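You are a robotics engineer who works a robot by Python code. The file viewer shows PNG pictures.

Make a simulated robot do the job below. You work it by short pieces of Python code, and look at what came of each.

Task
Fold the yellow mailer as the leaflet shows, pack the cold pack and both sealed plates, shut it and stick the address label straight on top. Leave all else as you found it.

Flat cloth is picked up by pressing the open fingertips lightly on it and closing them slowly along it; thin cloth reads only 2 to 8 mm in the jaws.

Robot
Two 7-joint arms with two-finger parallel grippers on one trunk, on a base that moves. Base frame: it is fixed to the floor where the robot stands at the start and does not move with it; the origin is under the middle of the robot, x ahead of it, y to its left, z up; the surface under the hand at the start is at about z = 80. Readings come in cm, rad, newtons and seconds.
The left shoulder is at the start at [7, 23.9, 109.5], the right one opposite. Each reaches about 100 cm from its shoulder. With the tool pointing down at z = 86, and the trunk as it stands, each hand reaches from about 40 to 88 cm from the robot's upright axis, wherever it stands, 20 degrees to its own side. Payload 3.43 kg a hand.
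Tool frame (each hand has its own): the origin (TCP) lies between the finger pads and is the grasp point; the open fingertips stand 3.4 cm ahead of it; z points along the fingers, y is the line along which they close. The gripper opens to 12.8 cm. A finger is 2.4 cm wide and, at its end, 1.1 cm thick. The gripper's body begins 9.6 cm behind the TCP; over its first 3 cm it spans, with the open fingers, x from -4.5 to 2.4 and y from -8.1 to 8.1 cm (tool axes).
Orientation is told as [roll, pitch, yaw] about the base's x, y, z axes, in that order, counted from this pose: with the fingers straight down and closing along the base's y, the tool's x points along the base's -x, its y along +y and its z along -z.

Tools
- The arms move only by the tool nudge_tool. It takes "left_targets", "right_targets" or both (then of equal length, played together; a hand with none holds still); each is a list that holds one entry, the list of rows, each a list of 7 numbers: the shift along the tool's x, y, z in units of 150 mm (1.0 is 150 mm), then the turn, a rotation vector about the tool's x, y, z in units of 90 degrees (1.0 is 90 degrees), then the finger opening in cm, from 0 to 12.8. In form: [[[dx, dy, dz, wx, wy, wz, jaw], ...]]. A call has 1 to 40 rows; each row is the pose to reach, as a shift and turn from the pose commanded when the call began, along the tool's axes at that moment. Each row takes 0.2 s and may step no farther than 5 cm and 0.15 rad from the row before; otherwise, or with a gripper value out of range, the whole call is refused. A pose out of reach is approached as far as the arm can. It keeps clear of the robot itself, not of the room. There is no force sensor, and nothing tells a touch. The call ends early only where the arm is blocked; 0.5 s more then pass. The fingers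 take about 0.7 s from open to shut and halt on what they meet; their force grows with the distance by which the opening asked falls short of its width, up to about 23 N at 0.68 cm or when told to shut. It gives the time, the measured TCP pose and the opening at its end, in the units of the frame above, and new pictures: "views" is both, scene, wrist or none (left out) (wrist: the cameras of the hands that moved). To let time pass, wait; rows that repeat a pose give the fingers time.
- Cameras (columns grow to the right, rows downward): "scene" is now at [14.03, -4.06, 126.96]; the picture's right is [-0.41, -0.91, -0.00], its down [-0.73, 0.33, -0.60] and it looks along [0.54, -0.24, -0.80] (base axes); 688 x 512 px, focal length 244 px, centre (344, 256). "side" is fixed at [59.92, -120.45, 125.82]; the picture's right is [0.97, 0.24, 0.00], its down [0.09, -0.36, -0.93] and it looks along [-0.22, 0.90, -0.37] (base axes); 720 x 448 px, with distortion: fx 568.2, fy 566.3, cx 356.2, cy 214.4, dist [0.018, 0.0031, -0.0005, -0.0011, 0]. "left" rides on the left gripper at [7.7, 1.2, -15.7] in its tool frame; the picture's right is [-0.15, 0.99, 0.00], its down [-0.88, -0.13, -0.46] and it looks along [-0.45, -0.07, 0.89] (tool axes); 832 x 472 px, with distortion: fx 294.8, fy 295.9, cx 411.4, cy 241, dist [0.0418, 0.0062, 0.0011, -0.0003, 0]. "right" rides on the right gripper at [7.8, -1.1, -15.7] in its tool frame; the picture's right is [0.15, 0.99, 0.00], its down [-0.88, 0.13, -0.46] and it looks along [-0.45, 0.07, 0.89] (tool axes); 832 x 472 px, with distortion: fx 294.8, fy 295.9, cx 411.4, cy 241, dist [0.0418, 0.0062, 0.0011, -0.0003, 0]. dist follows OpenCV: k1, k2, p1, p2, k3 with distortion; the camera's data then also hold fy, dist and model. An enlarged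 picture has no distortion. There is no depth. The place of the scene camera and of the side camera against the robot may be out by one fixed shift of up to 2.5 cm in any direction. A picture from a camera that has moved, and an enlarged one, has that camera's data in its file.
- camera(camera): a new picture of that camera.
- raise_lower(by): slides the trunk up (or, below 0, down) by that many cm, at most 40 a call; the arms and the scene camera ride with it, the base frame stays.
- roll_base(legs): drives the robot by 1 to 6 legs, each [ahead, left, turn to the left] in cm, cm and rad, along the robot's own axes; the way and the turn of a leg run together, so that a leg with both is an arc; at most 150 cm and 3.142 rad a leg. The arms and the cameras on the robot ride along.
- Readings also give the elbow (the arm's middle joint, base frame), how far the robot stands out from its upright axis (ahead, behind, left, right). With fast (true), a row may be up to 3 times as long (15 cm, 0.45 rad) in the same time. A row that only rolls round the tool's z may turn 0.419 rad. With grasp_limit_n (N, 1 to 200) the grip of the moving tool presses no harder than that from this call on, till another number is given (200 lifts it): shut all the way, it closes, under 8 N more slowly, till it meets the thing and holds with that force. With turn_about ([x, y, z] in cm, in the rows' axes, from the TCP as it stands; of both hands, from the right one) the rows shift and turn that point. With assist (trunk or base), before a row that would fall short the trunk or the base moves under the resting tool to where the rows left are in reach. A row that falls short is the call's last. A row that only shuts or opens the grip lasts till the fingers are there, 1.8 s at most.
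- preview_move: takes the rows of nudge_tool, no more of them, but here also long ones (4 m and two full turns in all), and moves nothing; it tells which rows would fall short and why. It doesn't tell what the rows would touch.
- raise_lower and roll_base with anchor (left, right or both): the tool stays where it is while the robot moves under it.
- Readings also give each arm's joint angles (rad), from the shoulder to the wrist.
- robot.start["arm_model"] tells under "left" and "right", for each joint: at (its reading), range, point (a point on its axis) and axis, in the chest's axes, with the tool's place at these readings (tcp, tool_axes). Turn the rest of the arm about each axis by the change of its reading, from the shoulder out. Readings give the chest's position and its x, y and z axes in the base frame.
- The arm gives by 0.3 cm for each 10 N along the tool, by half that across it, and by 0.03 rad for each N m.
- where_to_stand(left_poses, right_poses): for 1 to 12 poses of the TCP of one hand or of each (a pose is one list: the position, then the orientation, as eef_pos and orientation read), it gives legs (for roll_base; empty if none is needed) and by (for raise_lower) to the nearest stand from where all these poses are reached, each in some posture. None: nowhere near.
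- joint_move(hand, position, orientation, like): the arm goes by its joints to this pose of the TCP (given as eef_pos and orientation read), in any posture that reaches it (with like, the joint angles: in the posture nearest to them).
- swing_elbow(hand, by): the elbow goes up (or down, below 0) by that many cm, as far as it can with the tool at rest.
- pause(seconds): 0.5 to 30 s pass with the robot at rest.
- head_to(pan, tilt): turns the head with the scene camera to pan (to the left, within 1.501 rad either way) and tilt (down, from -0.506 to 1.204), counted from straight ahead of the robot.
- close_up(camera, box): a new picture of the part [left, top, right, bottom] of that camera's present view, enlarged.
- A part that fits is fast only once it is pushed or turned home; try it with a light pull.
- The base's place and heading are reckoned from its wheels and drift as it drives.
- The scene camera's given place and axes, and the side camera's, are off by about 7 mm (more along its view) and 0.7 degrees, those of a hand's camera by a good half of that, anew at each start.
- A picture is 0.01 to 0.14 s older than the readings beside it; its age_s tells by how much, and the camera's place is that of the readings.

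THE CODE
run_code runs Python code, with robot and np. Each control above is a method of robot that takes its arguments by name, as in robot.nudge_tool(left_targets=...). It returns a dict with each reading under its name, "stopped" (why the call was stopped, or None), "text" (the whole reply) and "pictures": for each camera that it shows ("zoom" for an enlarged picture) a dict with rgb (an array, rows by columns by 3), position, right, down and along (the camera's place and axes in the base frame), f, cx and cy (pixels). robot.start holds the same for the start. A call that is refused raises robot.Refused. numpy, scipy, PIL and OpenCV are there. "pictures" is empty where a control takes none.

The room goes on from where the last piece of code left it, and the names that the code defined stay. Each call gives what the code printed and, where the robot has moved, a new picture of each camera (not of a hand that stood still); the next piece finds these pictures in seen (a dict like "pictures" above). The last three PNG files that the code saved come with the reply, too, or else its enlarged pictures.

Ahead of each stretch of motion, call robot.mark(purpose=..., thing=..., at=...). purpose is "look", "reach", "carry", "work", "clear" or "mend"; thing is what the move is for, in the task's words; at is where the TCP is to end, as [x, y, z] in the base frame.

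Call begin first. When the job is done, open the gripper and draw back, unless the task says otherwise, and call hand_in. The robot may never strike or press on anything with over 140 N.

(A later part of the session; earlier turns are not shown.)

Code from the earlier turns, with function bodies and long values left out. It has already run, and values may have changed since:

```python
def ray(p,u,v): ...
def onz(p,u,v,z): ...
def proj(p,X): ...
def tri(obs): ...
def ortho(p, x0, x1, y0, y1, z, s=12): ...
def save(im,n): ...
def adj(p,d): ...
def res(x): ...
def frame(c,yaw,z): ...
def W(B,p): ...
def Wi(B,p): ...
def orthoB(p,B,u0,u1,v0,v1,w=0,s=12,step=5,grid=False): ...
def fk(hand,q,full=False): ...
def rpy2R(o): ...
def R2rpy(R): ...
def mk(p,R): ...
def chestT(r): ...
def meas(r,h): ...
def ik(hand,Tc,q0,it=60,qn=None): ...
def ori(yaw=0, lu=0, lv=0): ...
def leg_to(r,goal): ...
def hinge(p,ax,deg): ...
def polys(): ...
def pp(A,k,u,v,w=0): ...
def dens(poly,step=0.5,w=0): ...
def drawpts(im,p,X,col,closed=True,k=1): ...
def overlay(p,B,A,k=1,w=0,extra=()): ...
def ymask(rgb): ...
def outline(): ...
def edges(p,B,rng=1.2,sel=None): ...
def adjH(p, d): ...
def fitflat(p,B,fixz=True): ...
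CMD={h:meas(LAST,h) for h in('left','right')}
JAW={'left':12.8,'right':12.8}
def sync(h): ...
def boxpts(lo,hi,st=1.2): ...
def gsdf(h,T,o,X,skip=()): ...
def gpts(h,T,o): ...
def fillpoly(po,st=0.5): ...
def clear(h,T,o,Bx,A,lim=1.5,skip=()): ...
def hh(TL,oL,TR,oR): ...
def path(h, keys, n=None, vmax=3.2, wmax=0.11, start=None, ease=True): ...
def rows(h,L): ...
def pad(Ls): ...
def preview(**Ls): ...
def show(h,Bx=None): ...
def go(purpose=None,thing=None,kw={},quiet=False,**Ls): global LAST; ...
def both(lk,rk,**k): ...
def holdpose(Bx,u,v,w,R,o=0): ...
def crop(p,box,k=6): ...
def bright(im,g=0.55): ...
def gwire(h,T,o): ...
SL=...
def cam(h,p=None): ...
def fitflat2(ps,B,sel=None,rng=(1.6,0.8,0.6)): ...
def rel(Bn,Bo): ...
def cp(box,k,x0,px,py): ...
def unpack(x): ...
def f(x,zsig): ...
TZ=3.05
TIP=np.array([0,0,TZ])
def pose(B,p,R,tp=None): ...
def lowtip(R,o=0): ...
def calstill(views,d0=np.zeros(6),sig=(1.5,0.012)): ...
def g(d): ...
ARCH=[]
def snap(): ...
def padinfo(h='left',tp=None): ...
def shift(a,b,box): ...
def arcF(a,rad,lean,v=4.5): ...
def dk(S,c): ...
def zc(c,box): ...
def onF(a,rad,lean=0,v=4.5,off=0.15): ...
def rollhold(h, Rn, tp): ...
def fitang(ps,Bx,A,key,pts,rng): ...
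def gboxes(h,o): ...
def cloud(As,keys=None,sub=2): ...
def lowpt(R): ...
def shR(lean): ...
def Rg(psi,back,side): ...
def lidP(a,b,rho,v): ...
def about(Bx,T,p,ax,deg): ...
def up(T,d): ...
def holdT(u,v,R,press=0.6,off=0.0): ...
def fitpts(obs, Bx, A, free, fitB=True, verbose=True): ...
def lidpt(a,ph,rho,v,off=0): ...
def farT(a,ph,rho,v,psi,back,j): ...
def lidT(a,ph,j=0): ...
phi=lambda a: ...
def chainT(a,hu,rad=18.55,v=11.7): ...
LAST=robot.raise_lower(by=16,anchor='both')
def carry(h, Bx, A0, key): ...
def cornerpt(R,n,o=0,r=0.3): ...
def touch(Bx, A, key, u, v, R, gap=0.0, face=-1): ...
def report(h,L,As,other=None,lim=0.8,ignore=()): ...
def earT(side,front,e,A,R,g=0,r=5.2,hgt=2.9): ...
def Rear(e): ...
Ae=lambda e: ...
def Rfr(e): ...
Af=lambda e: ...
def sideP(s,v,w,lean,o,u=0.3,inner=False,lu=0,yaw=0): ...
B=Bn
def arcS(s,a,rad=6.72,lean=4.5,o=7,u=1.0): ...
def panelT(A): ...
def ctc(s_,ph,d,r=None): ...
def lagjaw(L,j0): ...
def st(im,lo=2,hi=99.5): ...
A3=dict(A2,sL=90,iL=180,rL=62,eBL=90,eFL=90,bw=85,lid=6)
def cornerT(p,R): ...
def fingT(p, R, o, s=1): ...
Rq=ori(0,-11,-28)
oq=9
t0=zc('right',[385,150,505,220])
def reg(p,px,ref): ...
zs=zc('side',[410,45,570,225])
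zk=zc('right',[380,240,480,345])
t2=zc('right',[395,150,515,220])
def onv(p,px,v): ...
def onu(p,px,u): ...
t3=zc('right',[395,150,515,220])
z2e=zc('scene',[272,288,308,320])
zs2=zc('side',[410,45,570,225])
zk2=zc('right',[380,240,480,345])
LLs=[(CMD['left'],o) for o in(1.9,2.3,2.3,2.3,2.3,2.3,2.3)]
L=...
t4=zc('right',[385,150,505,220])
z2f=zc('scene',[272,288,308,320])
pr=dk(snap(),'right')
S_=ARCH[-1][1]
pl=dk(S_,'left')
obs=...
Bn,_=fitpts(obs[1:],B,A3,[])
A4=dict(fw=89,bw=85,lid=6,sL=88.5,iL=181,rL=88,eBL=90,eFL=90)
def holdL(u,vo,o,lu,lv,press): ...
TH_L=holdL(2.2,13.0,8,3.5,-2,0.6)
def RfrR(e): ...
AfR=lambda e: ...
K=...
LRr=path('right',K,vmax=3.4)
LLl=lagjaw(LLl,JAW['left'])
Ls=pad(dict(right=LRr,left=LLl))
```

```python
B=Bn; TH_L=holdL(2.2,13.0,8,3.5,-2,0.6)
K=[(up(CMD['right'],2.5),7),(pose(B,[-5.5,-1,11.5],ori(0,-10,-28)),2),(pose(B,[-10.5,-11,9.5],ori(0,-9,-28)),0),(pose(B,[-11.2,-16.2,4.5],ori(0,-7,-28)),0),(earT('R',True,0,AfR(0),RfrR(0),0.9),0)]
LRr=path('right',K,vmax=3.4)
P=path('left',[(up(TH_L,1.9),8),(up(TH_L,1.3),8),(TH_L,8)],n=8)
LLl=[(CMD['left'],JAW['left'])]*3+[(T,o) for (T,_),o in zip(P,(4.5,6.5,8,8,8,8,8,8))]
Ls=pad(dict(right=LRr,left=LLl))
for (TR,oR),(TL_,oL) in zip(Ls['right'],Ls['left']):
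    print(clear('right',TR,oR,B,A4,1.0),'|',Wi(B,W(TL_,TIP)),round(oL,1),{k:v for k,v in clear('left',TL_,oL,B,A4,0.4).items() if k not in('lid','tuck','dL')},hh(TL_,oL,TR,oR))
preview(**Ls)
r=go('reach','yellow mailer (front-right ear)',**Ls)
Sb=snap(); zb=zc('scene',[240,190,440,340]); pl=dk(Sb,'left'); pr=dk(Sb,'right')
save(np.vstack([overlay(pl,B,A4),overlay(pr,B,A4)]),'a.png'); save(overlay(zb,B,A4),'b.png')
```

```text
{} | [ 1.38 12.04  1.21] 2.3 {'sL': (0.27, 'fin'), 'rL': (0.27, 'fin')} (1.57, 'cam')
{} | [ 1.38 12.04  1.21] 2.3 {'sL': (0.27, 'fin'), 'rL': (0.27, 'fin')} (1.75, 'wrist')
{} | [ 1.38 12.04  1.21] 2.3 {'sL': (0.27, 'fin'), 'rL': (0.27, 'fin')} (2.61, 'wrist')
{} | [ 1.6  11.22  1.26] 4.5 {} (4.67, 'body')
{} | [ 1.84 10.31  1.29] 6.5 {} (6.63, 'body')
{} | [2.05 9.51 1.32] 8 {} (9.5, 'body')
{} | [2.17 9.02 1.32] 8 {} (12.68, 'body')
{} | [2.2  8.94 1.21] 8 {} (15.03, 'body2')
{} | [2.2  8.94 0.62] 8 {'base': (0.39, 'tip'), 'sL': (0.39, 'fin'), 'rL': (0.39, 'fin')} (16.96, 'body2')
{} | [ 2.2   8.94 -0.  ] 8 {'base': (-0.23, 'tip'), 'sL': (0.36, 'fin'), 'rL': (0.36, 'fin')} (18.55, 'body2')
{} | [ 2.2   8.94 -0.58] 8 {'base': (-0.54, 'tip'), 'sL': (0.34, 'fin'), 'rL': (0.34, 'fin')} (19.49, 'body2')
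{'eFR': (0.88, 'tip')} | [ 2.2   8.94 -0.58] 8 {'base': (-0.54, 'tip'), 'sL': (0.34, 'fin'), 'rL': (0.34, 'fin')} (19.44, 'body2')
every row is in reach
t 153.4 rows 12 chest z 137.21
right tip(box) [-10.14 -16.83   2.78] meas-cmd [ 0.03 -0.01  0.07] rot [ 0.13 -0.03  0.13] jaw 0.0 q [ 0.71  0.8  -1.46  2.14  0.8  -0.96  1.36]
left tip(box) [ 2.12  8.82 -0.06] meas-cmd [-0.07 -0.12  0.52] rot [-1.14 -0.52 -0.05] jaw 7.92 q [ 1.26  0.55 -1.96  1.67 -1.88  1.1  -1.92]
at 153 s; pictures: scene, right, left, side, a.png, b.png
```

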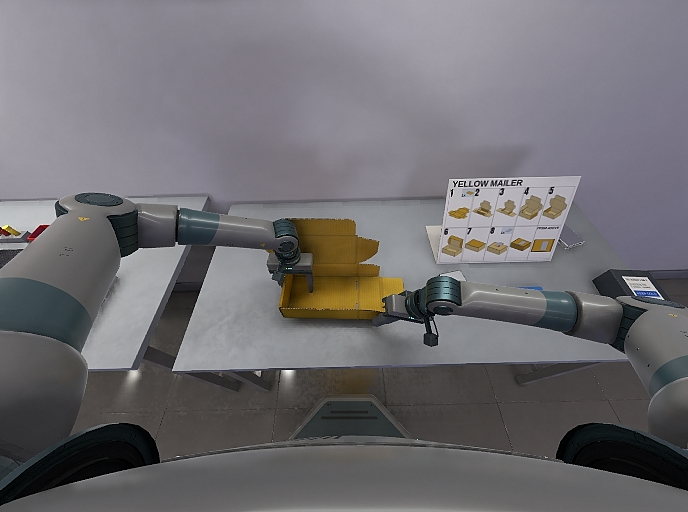

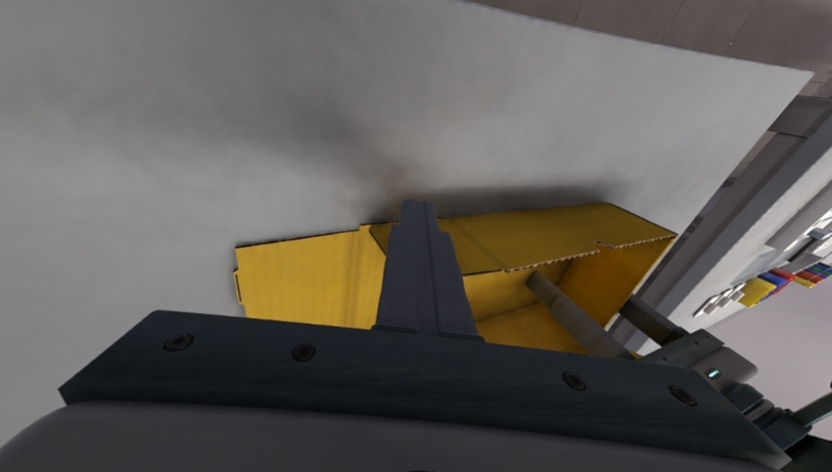

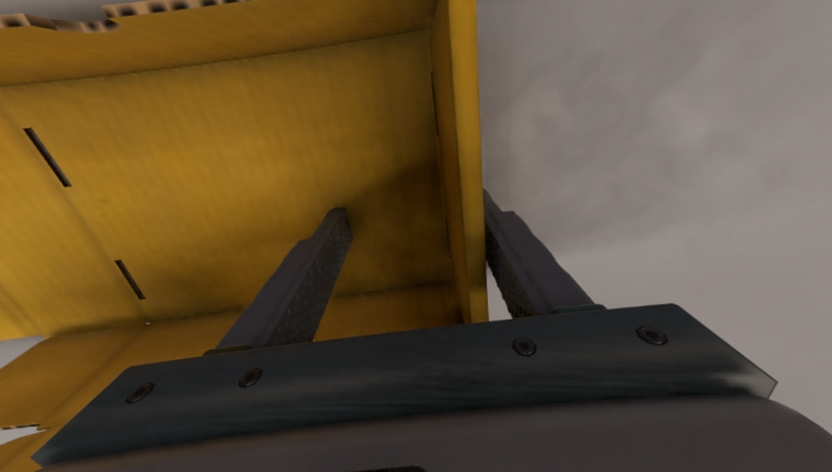

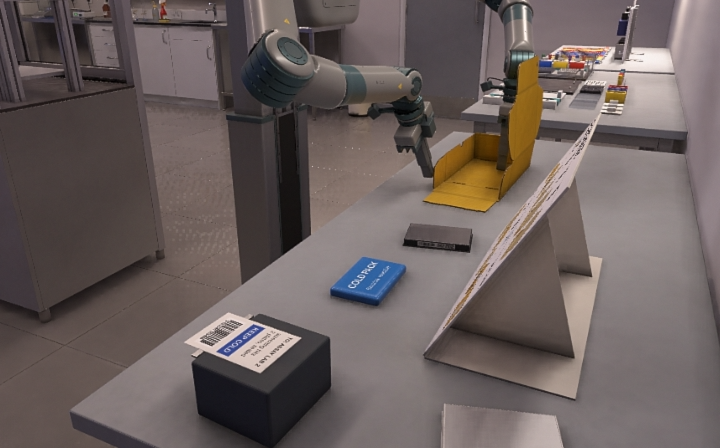

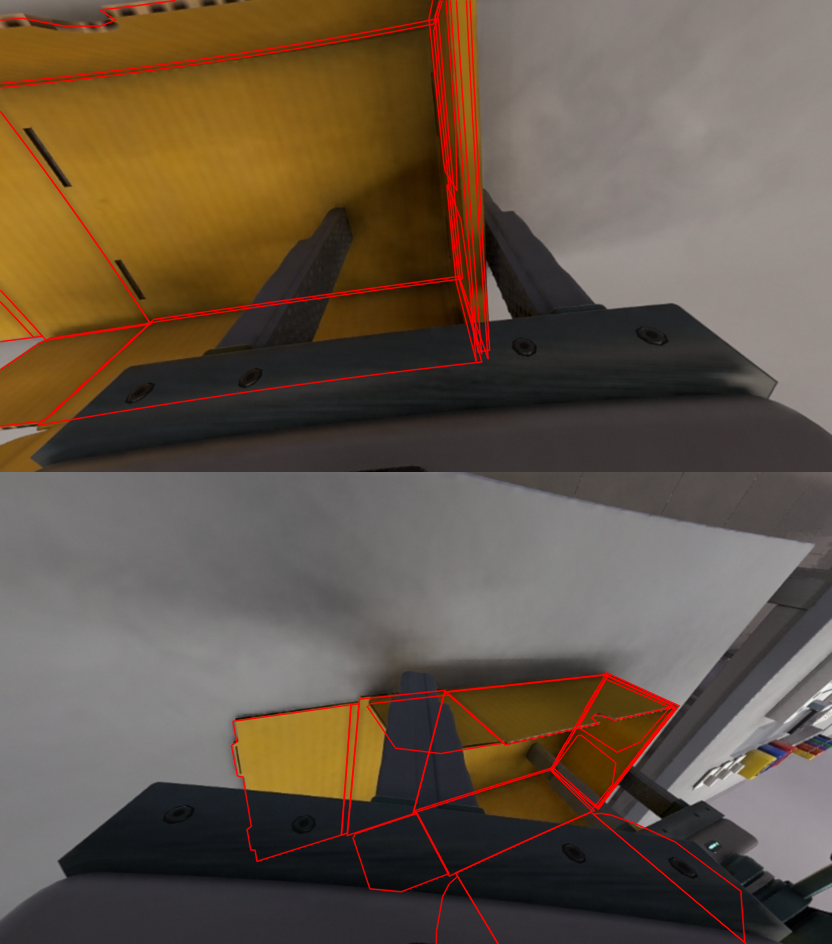

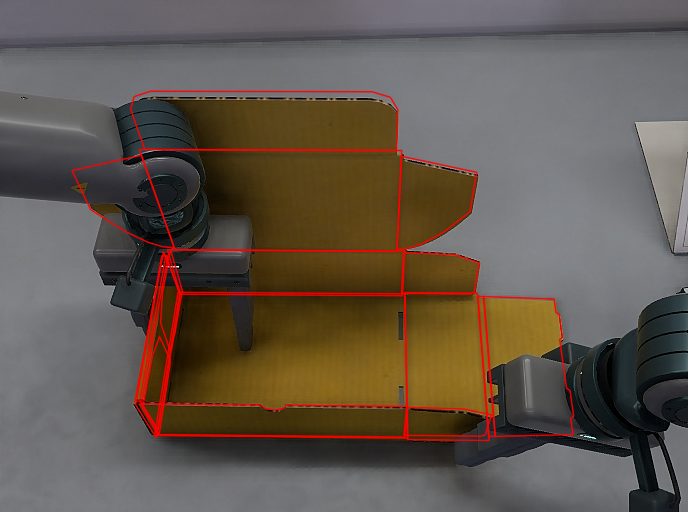

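```python
A4['lid']=7
es=[4,18,33,48,62,76,90,102,113,121,127,130,131,131,131]
LE=[(earT('R',True,e,AfR(e),RfrR(e),r=np.interp(e,[0,131],[5.4,5.1]),hgt=np.interp(e,[0,131],[2.7,3.3])),0) for e in es]
def RearR(e): return ori(0,np.interp(e,[0,60,134],[3,-3,-10]),-40)
AeR=lambda e: dict(A4,eFR=90,bw=np.interp(e,[0,30,90,134],[85,86.5,85,84]),eBR=e)
K=[(earT('R',True,110,AfR(110),RfrR(110),0.2),0),(pose(B,[-1.5,-14.3,3.6],ori(0,-2,-28)),0),(pose(B,[3.8,-19.8,4.2],ori(0,0,-35)),0),(pose(B,[8.6,-21.8,4.0],ori(0,2,-39)),0),(pose(B,[11.2,-19.6,3.2],ori(0,3,-40)),0),(earT('R',False,0,AeR(0),RearR(0),0.9),0)]
LB=path('right',K,start=LE[-1],vmax=3.0)
report('right',LE,[AfR(e) for e in es],(CMD['left'],8),lim=0.9)
report('right',LB,[AeR(0)]*len(LB),(CMD['left'],8),lim=1.2)
preview(right=LE+LB)
```

```text
0 [ -8.89 -17.09   2.55] {'eFR': (-0.04, 'tip')} leaf  
1 [ -7.62 -17.16   2.63] {'eFR': (-0.04, 'tip')} leaf  
2 [ -6.24 -16.89   2.7 ] {'eFR': (0.01, 'tip')} leaf  
3 [ -4.97 -16.26   2.8 ] {'eFR': (-0.11, 'tip')} leaf  
4 [ -3.95 -15.32   2.91] {'eFR': (0.02, 'tip')} leaf  
5 [ -3.2  -14.11   3.02] {'eFR': (-0.07, 'tip')} leaf  
6 [ -2.8  -12.71   3.14] {'eFR': (-0.04, 'tip')} leaf  
7 [ -2.71 -11.78   3.25] {'eFR': (-0.04, 'tip')} leaf  
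8 [ -2.78 -10.89   3.34] {'eFR': (-0.13, 'tip')} leaf  
9 [ -2.94 -10.23   3.4 ] {'eFR': (-0.1, 'tip')} leaf  
10 [-3.12 -9.73  3.44] {'eFR': (-0.04, 'tip')} leaf  
11 [-3.23 -9.49  3.46] {'eFR': (-0.08, 'tip')} leaf  
12 [-3.27 -9.41  3.47] {'eFR': (-0.09, 'tip')} leaf  
13 [-3.27 -9.41  3.47] {'eFR': (-0.09, 'tip')} leaf  
14 [-3.27 -9.41  3.47] {'eFR': (-0.09, 'tip')} leaf  
0 [ -2.71 -11.02   3.03] {'eFR': (-0.65, 'tip')} leaf  
1 [ -1.98 -13.11   3.34] {'eFR': (0.32, 'tip')} leaf  
2 [ -0.92 -15.36   3.74] {} leaf  
3 [  0.96 -17.55   4.03] {} leaf  
4 [  3.29 -19.45   4.19] {} leaf  
5 [  5.87 -21.12   4.16] {} leaf  
6 [  8.52 -21.82   4.01] {} leaf  
7 [ 10.92 -20.3    3.46] {} leaf  
8 [ 10.96 -18.68   2.93] {} leaf  
9 [ 10.41 -16.82   2.54] {'eBR': (0.62, 'fin')} leaf  
every row is in reach
at 153 s; pictures: scene, side
```

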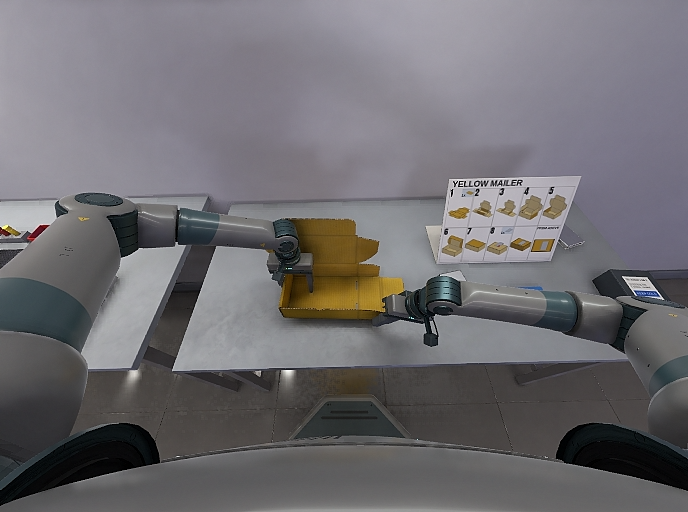

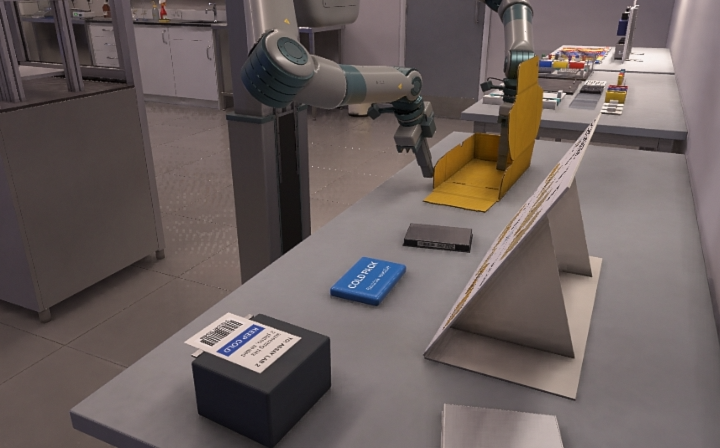

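```python
TH_L=up(TH_L,-0.3)
r=go('work','yellow mailer (front-right ear)',right=LE,left=[(TH_L,8)],quiet=True); show('right'); show('left')
zb0=zc('scene',[240,190,440,340]); save(overlay(zb0,B,AfR(131)),'c.png')
r=go('reach','yellow mailer (back-right ear)',right=LB)
Sb=snap(); zb=zc('scene',[240,190,440,340]); pl=dk(Sb,'left'); pr=dk(Sb,'right'); Aq=AeR(0)
save(np.vstack([overlay(pl,B,Aq),overlay(pr,B,Aq)]),'a.png'); save(overlay(zb,B,Aq),'b.png')
```

```text
right tip(box) [-3.2  -9.53  3.5 ] meas-cmd [ 0.08 -0.12  0.03] rot [ 0.1  -0.19 -0.03] jaw 0.0 q [ 0.89  0.53 -1.48  1.88  1.02 -1.12  1.34]
left tip(box) [2.38 8.76 0.11] meas-cmd [ 0.19 -0.19  0.99] rot [-1.6  -0.57 -0.14] jaw 7.92 q [ 1.26  0.55 -1.96  1.66 -1.88  1.1  -1.93]
t 159.0 rows 10 chest z 137.21
right tip(box) [ 10.34 -16.88   2.77] meas-cmd [-0.07 -0.07  0.23] rot [-0.01  0.05  0.08] jaw 0.0 q [ 0.88  0.59 -1.31  1.35  1.71 -0.93  0.46]
at 159 s; pictures: scene, right, side, c.png, a.png, b.png
```

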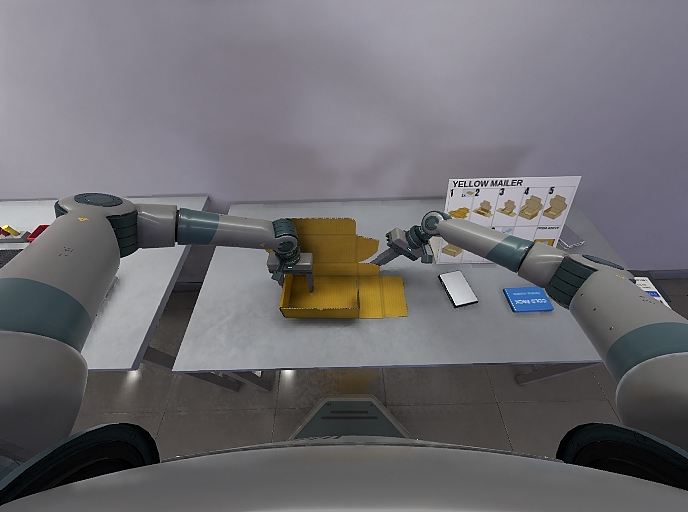

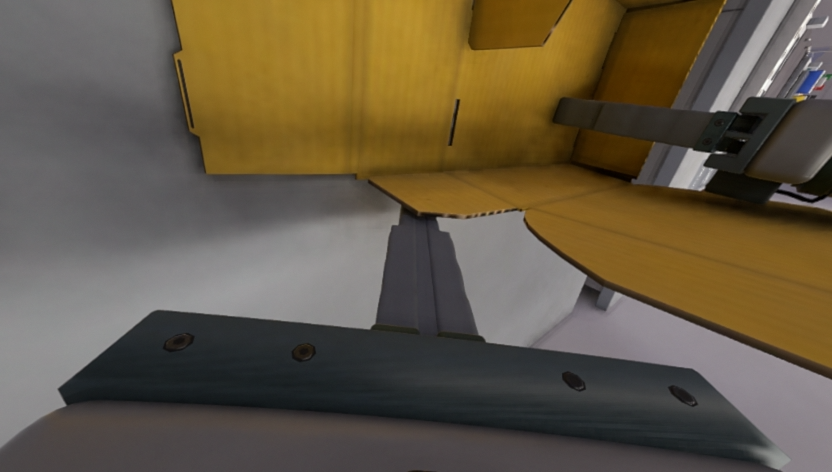

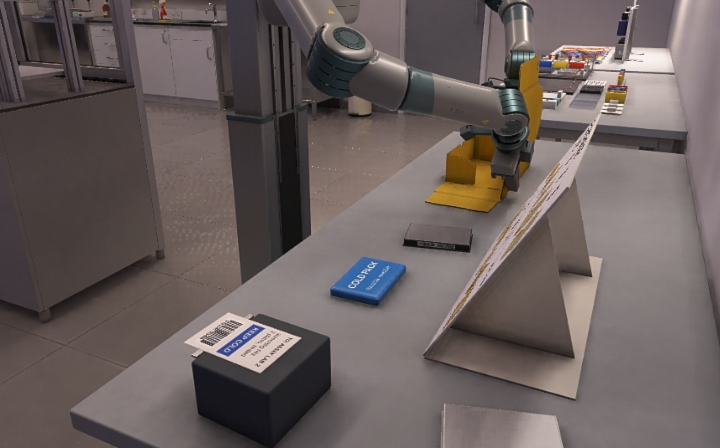

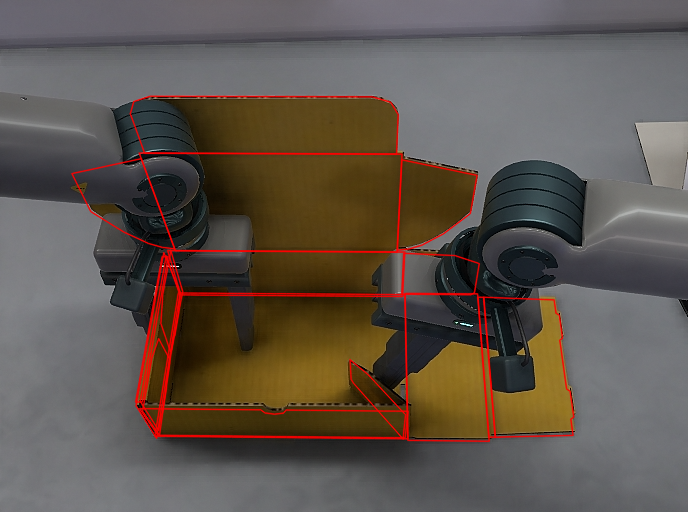

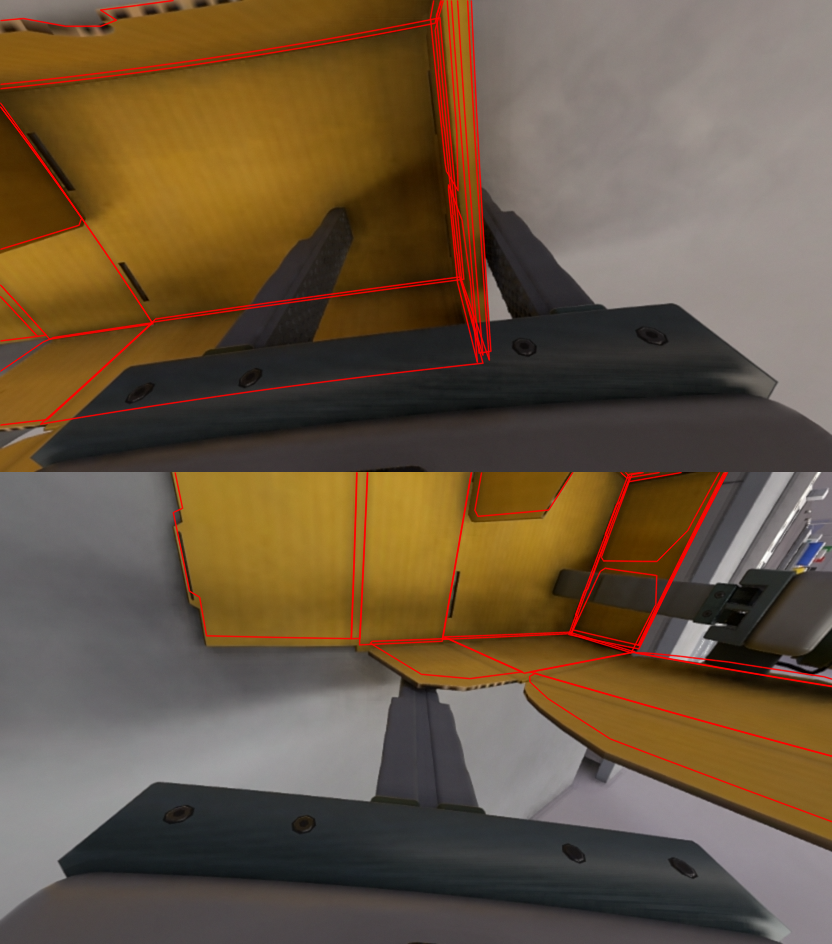

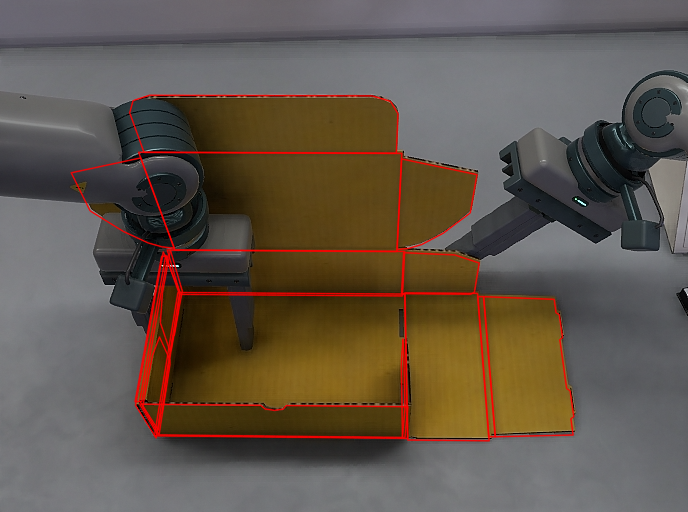

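```python
es=[4,18,33,48,62,76,90,102,113,121,127,130,131,131,131]
LE=[(earT('R',False,e,AeR(e),RearR(e),r=np.interp(e,[0,131],[5.4,5.1]),hgt=np.interp(e,[0,131],[2.7,3.3])),0) for e in es]
report('right',LE[::2],[AeR(e) for e in es[::2]],(CMD['left'],8),lim=0.9)
A5=dict(A4,eFR=90,eBR=90)
K=[(earT('R',False,110,AeR(110),RearR(110),0.2),0),(pose(B,[2.4,-14.2,3.8],ori(0,-7,-33)),0),(pose(B,[1.4,-20.0,3.4],ori(0,-3,-18)),3.0),sideP(-1,28.7,1.4,4.5,7,u=1.2)]
LB=path('right',K,start=LE[-1],vmax=2.8)
report('right',LB,[A5]*len(LB),(CMD['left'],8),lim=1.0)
preview(right=LE+LB)
r=go('work','yellow mailer (back-right ear)',right=LE)
zb0=zc('scene',[240,190,440,340]); save(overlay(zb0,B,AeR(131)),'c.png')
r=go('reach','yellow mailer (right side wall)',right=LB); show('left')
Sb=snap(); zb=zc('scene',[240,190,440,340]); pl=dk(Sb,'left'); pr=dk(Sb,'right')
save(np.vstack([overlay(pl,B,A5),overlay(pr,B,A5)]),'a.png'); save(overlay(zb,B,A5),'b.png')
```

```text
0 [  9.14 -17.09   2.47] {'eBR': (-0.03, 'tip')} leaf  
1 [  6.41 -16.89   2.8 ] {'eBR': (-0.03, 'tip')} leaf  
2 [  4.09 -15.24   3.13] {'eBR': (-0.05, 'tip'), 'dR': (0.62, 'body')} leaf  
3 [  2.98 -12.54   3.4 ] {'eBR': (-0.1, 'tip')} leaf  
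4 [  3.04 -10.64   3.55] {'eBR': (-0.02, 'tip')} leaf  
5 [ 3.43 -9.51  3.6 ] {'eBR': (0.0, 'tip')} leaf  
6 [ 3.59 -9.2   3.61] {'eBR': (0.0, 'tip')} leaf  
7 [ 3.59 -9.2   3.61] {'eBR': (0.0, 'tip')} leaf  
0 [  2.94 -10.72   3.26] {'eBR': (-0.72, 'tip')} leaf  
1 [  2.56 -12.84   3.58] {'eBR': (0.14, 'tip')} leaf  
2 [  2.23 -15.21   3.79] {} leaf  
3 [  1.77 -17.53   3.65] {} leaf  
4 [  1.42 -19.78   3.43] {} leaf  
5 [  1.26 -21.91   2.98] {} leaf  
6 [  1.19 -23.75   2.3 ] {} leaf  
7 [  1.2  -25.15   1.68] {} leaf  
every row is in reach
t 162.0 rows 15 chest z 137.21
right tip(box) [ 3.64 -9.36  3.71] meas-cmd [ 0.05 -0.17  0.09] rot [-0.11  0.14  0.19] jaw 0.0 q [ 0.81  0.62 -1.4   1.74  1.15 -0.72  1.02]
t 164.7 rows 8 chest z 137.31
right tip(box) [  1.13 -25.26   1.68] meas-cmd [-0.07 -0.11 -0.  ] rot [ 0.2  -0.23  0.06] jaw 6.97 q [ 0.99  0.67 -1.54  1.81  1.07 -1.28  1.2 ]
left tip(box) [2.38 8.75 0.11] meas-cmd [ 0.19 -0.19  0.99] rot [-1.6  -0.57 -0.14] jaw 7.92 q [ 1.26  0.55 -1.96  1.66 -1.88  1.1  -1.93]
at 165 s; pictures: scene, right, side, c.png, a.png, b.png
```

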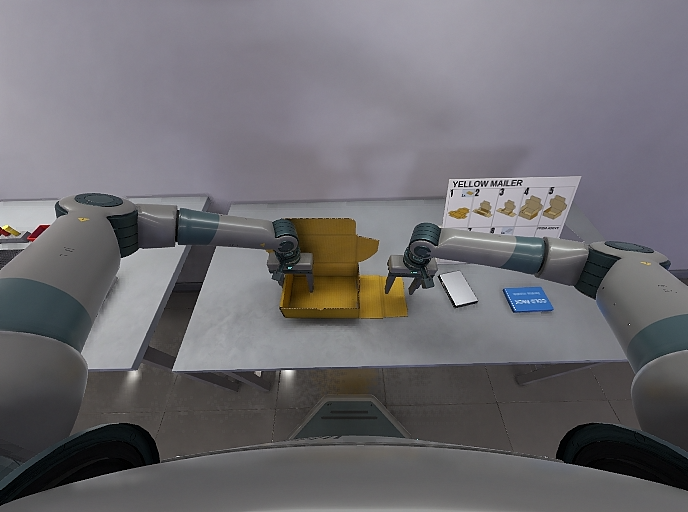

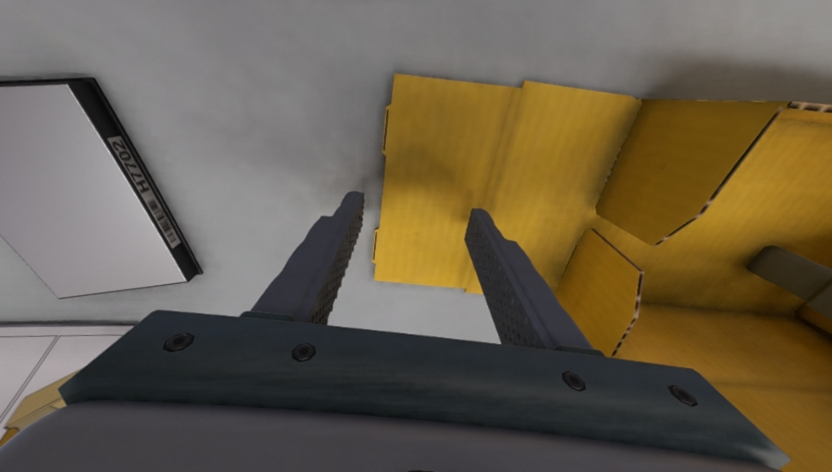

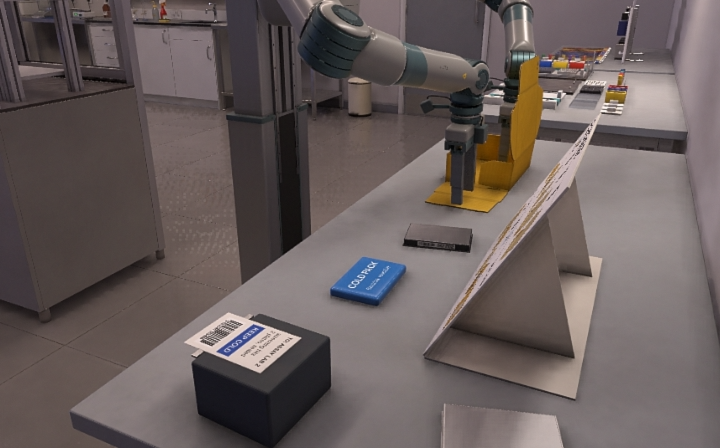

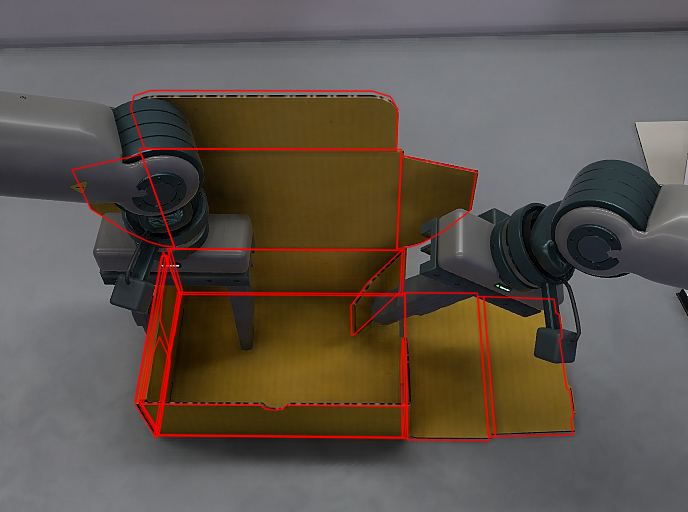

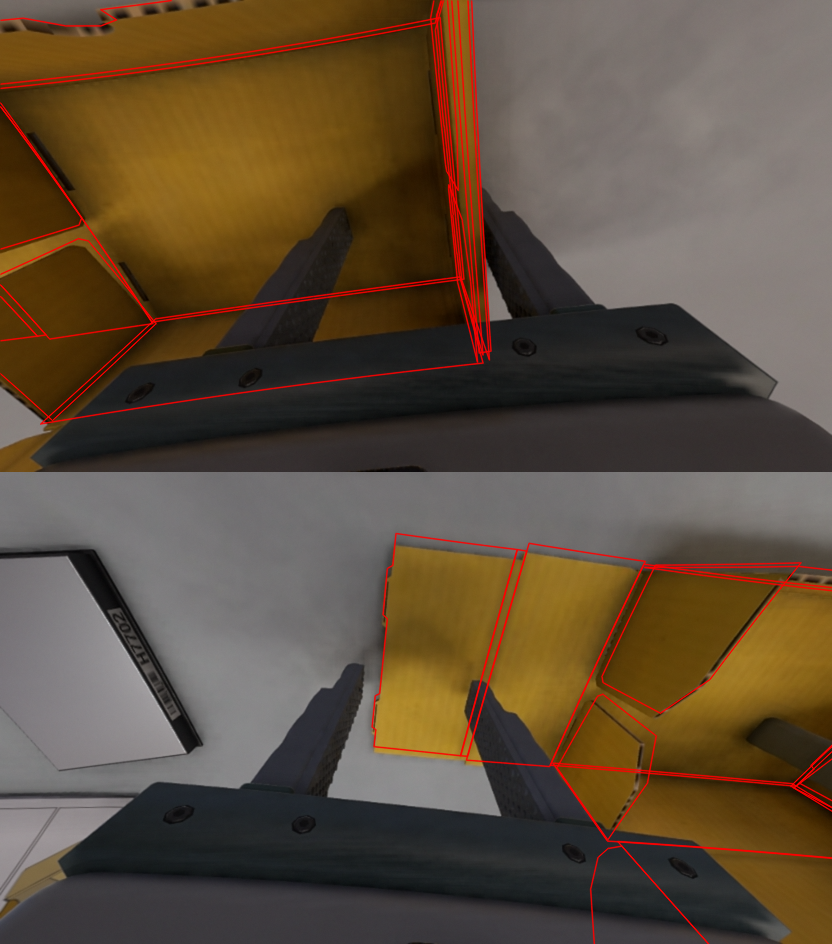

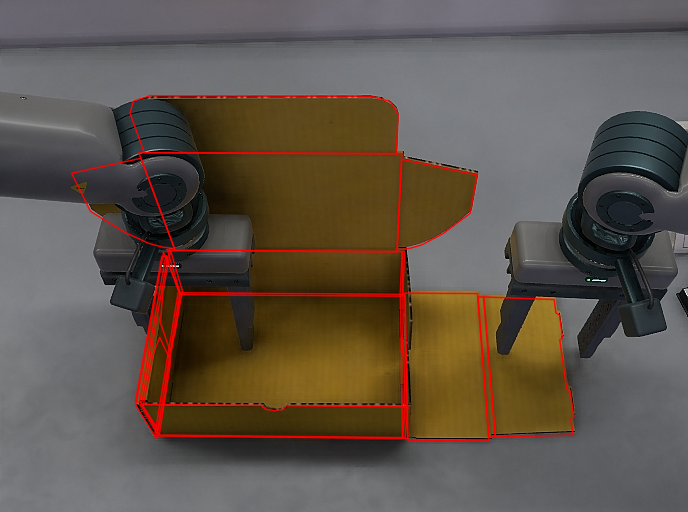

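```python
obs=[(pr,'iR',(-7.3,-27.25),(395,73)),(pr,'iR',(7.3,-27.25),(374,280)),(pr,'sR',(-7.95,-19.4),(525,80)),(pr,'sR',(7.95,-19.4),(467,291)),(pr,'base',(-7.8,-11.85),(641,99)),(pr,'eFR',(-13.45,-19),(657,243)),(pr,'eBR',(13.45,-19),(641,272))]
Br,Ar=fitpts(obs,B,A5,['eFR','eBR'])
obs2=obs+[(pl,'base',SL['RFf'],(31,133)),(pl,'base',SL['RFb'],(72,190)),(pl,'base',SL['RBf'],(122,263)),(pl,'base',SL['RBb'],(146,300)),(pl,'base',(-5.75,11.0),(429,70))]
Bn,An=fitpts(obs2,B,A5,['eFR','eBR'])
for Bx in(B,Br,Bn): print(Wi(Bx,W(meas(LAST,'right'),(0,-3.55,TZ))))
save(np.vstack([overlay(pl,Bn,An),overlay(pr,Bn,An)]),'a.png')
```

```text
shift [0.26 0.09 0.62] {'eFR': 89.6, 'eBR': 84.0} res cm [0.05 0.09 0.08 0.11 0.08 0.27 0.27]
shift [0.18 0.04 0.63] {'eFR': 89.6, 'eBR': 84.0} res cm [0.17 0.08 0.13 0.07 0.17 0.18 0.36 0.08 0.04 0.06 0.23 0.09]
[  1.13 -28.8    1.39]
[  0.57 -28.9    1.39]
[  0.64 -28.85   1.39]
at 165 s; pictures: a.png
```

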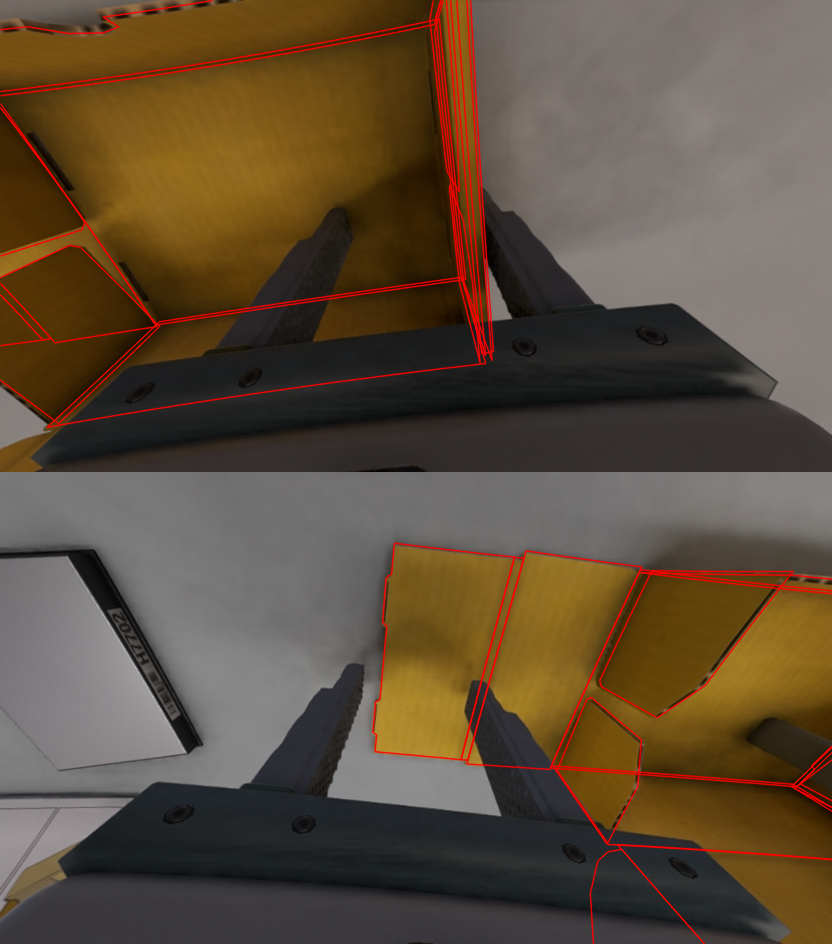

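```python
B=Bn; A5=An; sync('right'); U=1.1
L=[sideP(-1,v,w,4.5,7,U) for v,w in((28.4,0.5),(28.15,-0.15),(27.95,-0.38),(27.55,-0.38),(27.2,-0.38),(26.9,-0.38),(26.9,-0.36))]
L+=[arcS(-1,a,rad=6.7,u=U) for a in(1.5,4.5,8.5,13,18,23,28)]
r=go('work','yellow mailer (right side wall)',right=L); padinfo('right',(0,-3.53,TZ)); show('left')
zb=zc('scene',[320,230,450,330]); save(zb['rgb'],'b.png')
```

```text
t 168.2 rows 14 chest z 137.18
right tip(box) [  1.29 -23.25   3.26] meas-cmd [ 0.19 -0.68  0.09] rot [-1.58  0.23 -0.33] jaw 7.27 q [ 1.03  0.61 -1.55  1.8   1.09 -1.35  1.24]
right pad [  1.27 -26.78   3.08] cmd [  1.1  -26.09   2.9 ]
left tip(box) [2.3  8.68 0.13] meas-cmd [ 0.19 -0.2   1.01] rot [-1.26 -0.56 -0.16] jaw 7.91 q [ 1.26  0.55 -1.96  1.66 -1.88  1.1  -1.93]
at 168 s; pictures: scene, right, side, b.png
```

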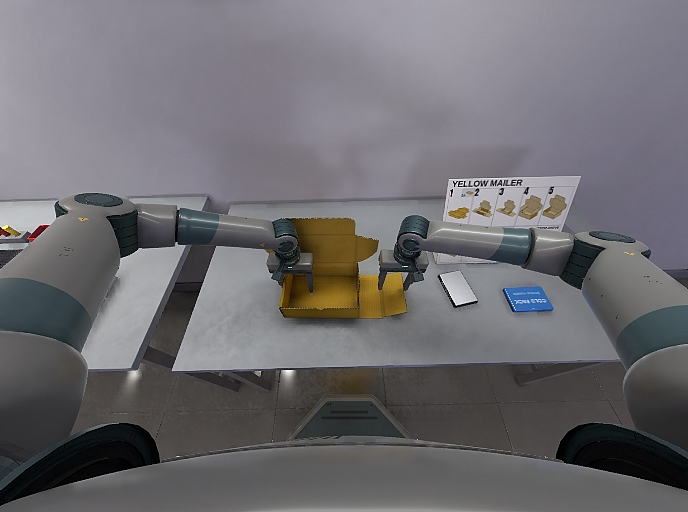

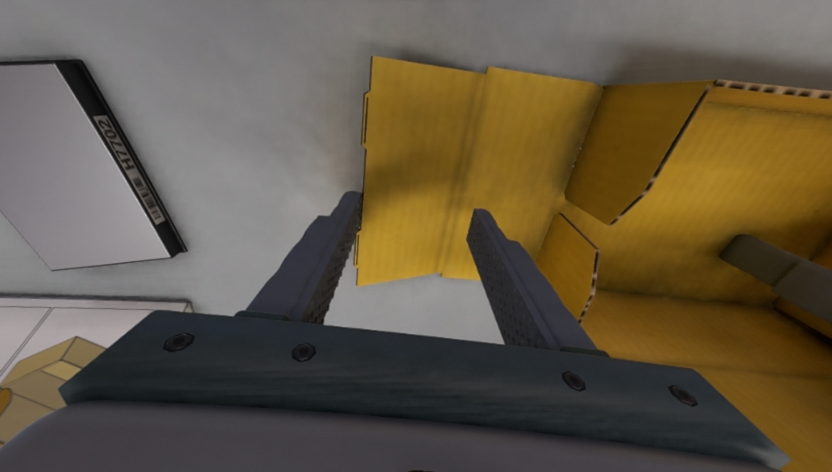

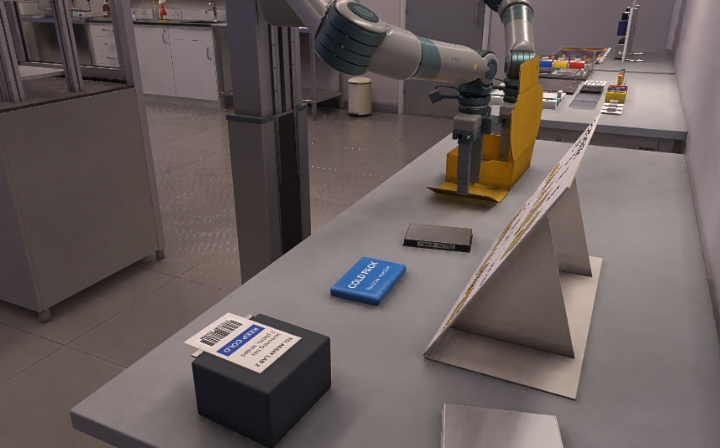

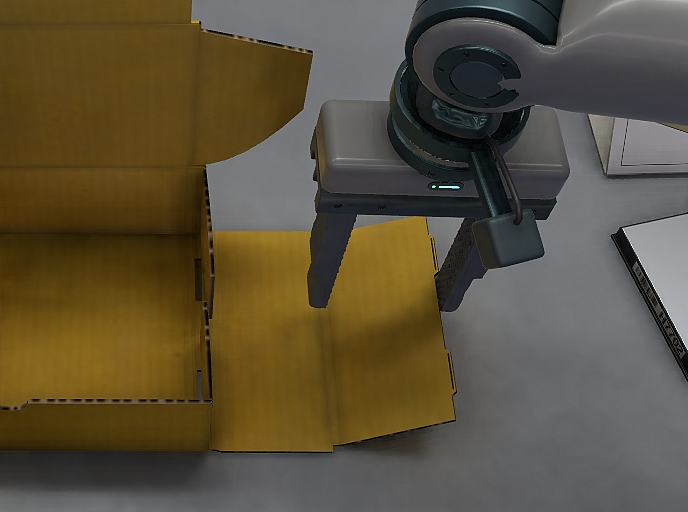

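```python
L=[arcS(-1,a,rad=6.7,u=U) for a in(33,39,45,50)]+[sideP(-1,v,w,4.5,o,U) for v,w,o in((23.85,5.3,7),(23.0,5.5,7),(22.0,5.7,6.7),(21.0,6.05,6.3))]
st_=[(13,72,4.9,6,6.0),(25,72,4.75,8,5.8),(38,72,4.65,10,5.6),(51,72,4.55,11,5.4),(63,73,4.5,12,5.1),(74,75,4.45,12,4.8),(83,79,4.45,12,4.5),(88,86,4.45,12,4.2),(90,92,4.5,12,4.0)]
L2=[];As=[]
for s_,ph,d,ln,o in st_:
    v,w=ctc(s_,ph,d); L2.append(sideP(-1,v,w+0.05*(s_>70),ln,o,np.interp(s_,[13,60],[U,0.4]))); As.append(dict(A5,sR=s_,iR=ph))
report('right',L[-3:]+L2,[dict(A5,sR=5,iR=70)]*3+As,(meas(LAST,'left'),8),lim=1.2,ignore=('iR',))
preview(right=L+L2)
r=go('work','yellow mailer (right side wall)',right=lagjaw(L+L2,7)); padinfo('right',(0,-2.05,TZ)); show('left')
Sb=snap(); zb=zc('scene',[300,230,420,325]); pl=dk(Sb,'left'); pr=dk(Sb,'right'); A6=dict(A5,sR=90,iR=92,eBR=90)
save(np.vstack([overlay(pl,B,A6),overlay(pr,B,A6)]),'a.png'); save(overlay(zb,B,A6),'b.png')
```

```text
0 [  1.1  -19.45   5.78] {} leaf  
1 [  1.1  -18.6    5.97] {} leaf  
2 [  1.1 -17.8   6.3] {'eBR': (1.04, 'tip')} leaf  
3 [  1.1  -17.33   7.21] {'eBR': (1.12, 'tip')} leaf  
4 [  0.92 -15.81   8.75] {} leaf  
5 [  0.73 -13.88  10.04] {} leaf  
6 [  0.53 -11.74  10.81] {} leaf  
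7 [ 0.4  -9.64 11.02] {} leaf  
8 [ 0.4  -7.7  10.73] {} leaf  
9 [ 0.4  -6.13  9.98] {} leaf  
10 [ 0.4  -5.31  9.04] {} leaf  hand 3.6
11 [ 0.4  -5.02  8.37] {} leaf  hand 3.0
every row is in reach
t 172.7 rows 18 chest z 137.0
right tip(box) [ 0.49 -4.7   8.34] meas-cmd [ 0.09  0.32 -0.03] rot [-0.54  0.23 -0.11] jaw 3.93 q [ 1.06  0.32 -1.5   1.75  1.11 -1.37  1.42]
right pad [ 0.49 -6.71  7.93] cmd [ 0.4  -7.02  7.94]
left tip(box) [2.32 8.71 0.1 ] meas-cmd [ 0.21 -0.17  0.98] rot [-1.55 -0.73 -0.15] jaw 7.92 q [ 1.26  0.55 -1.96  1.67 -1.87  1.1  -1.93]
at 173 s; pictures: scene, right, side, a.png, b.png
```

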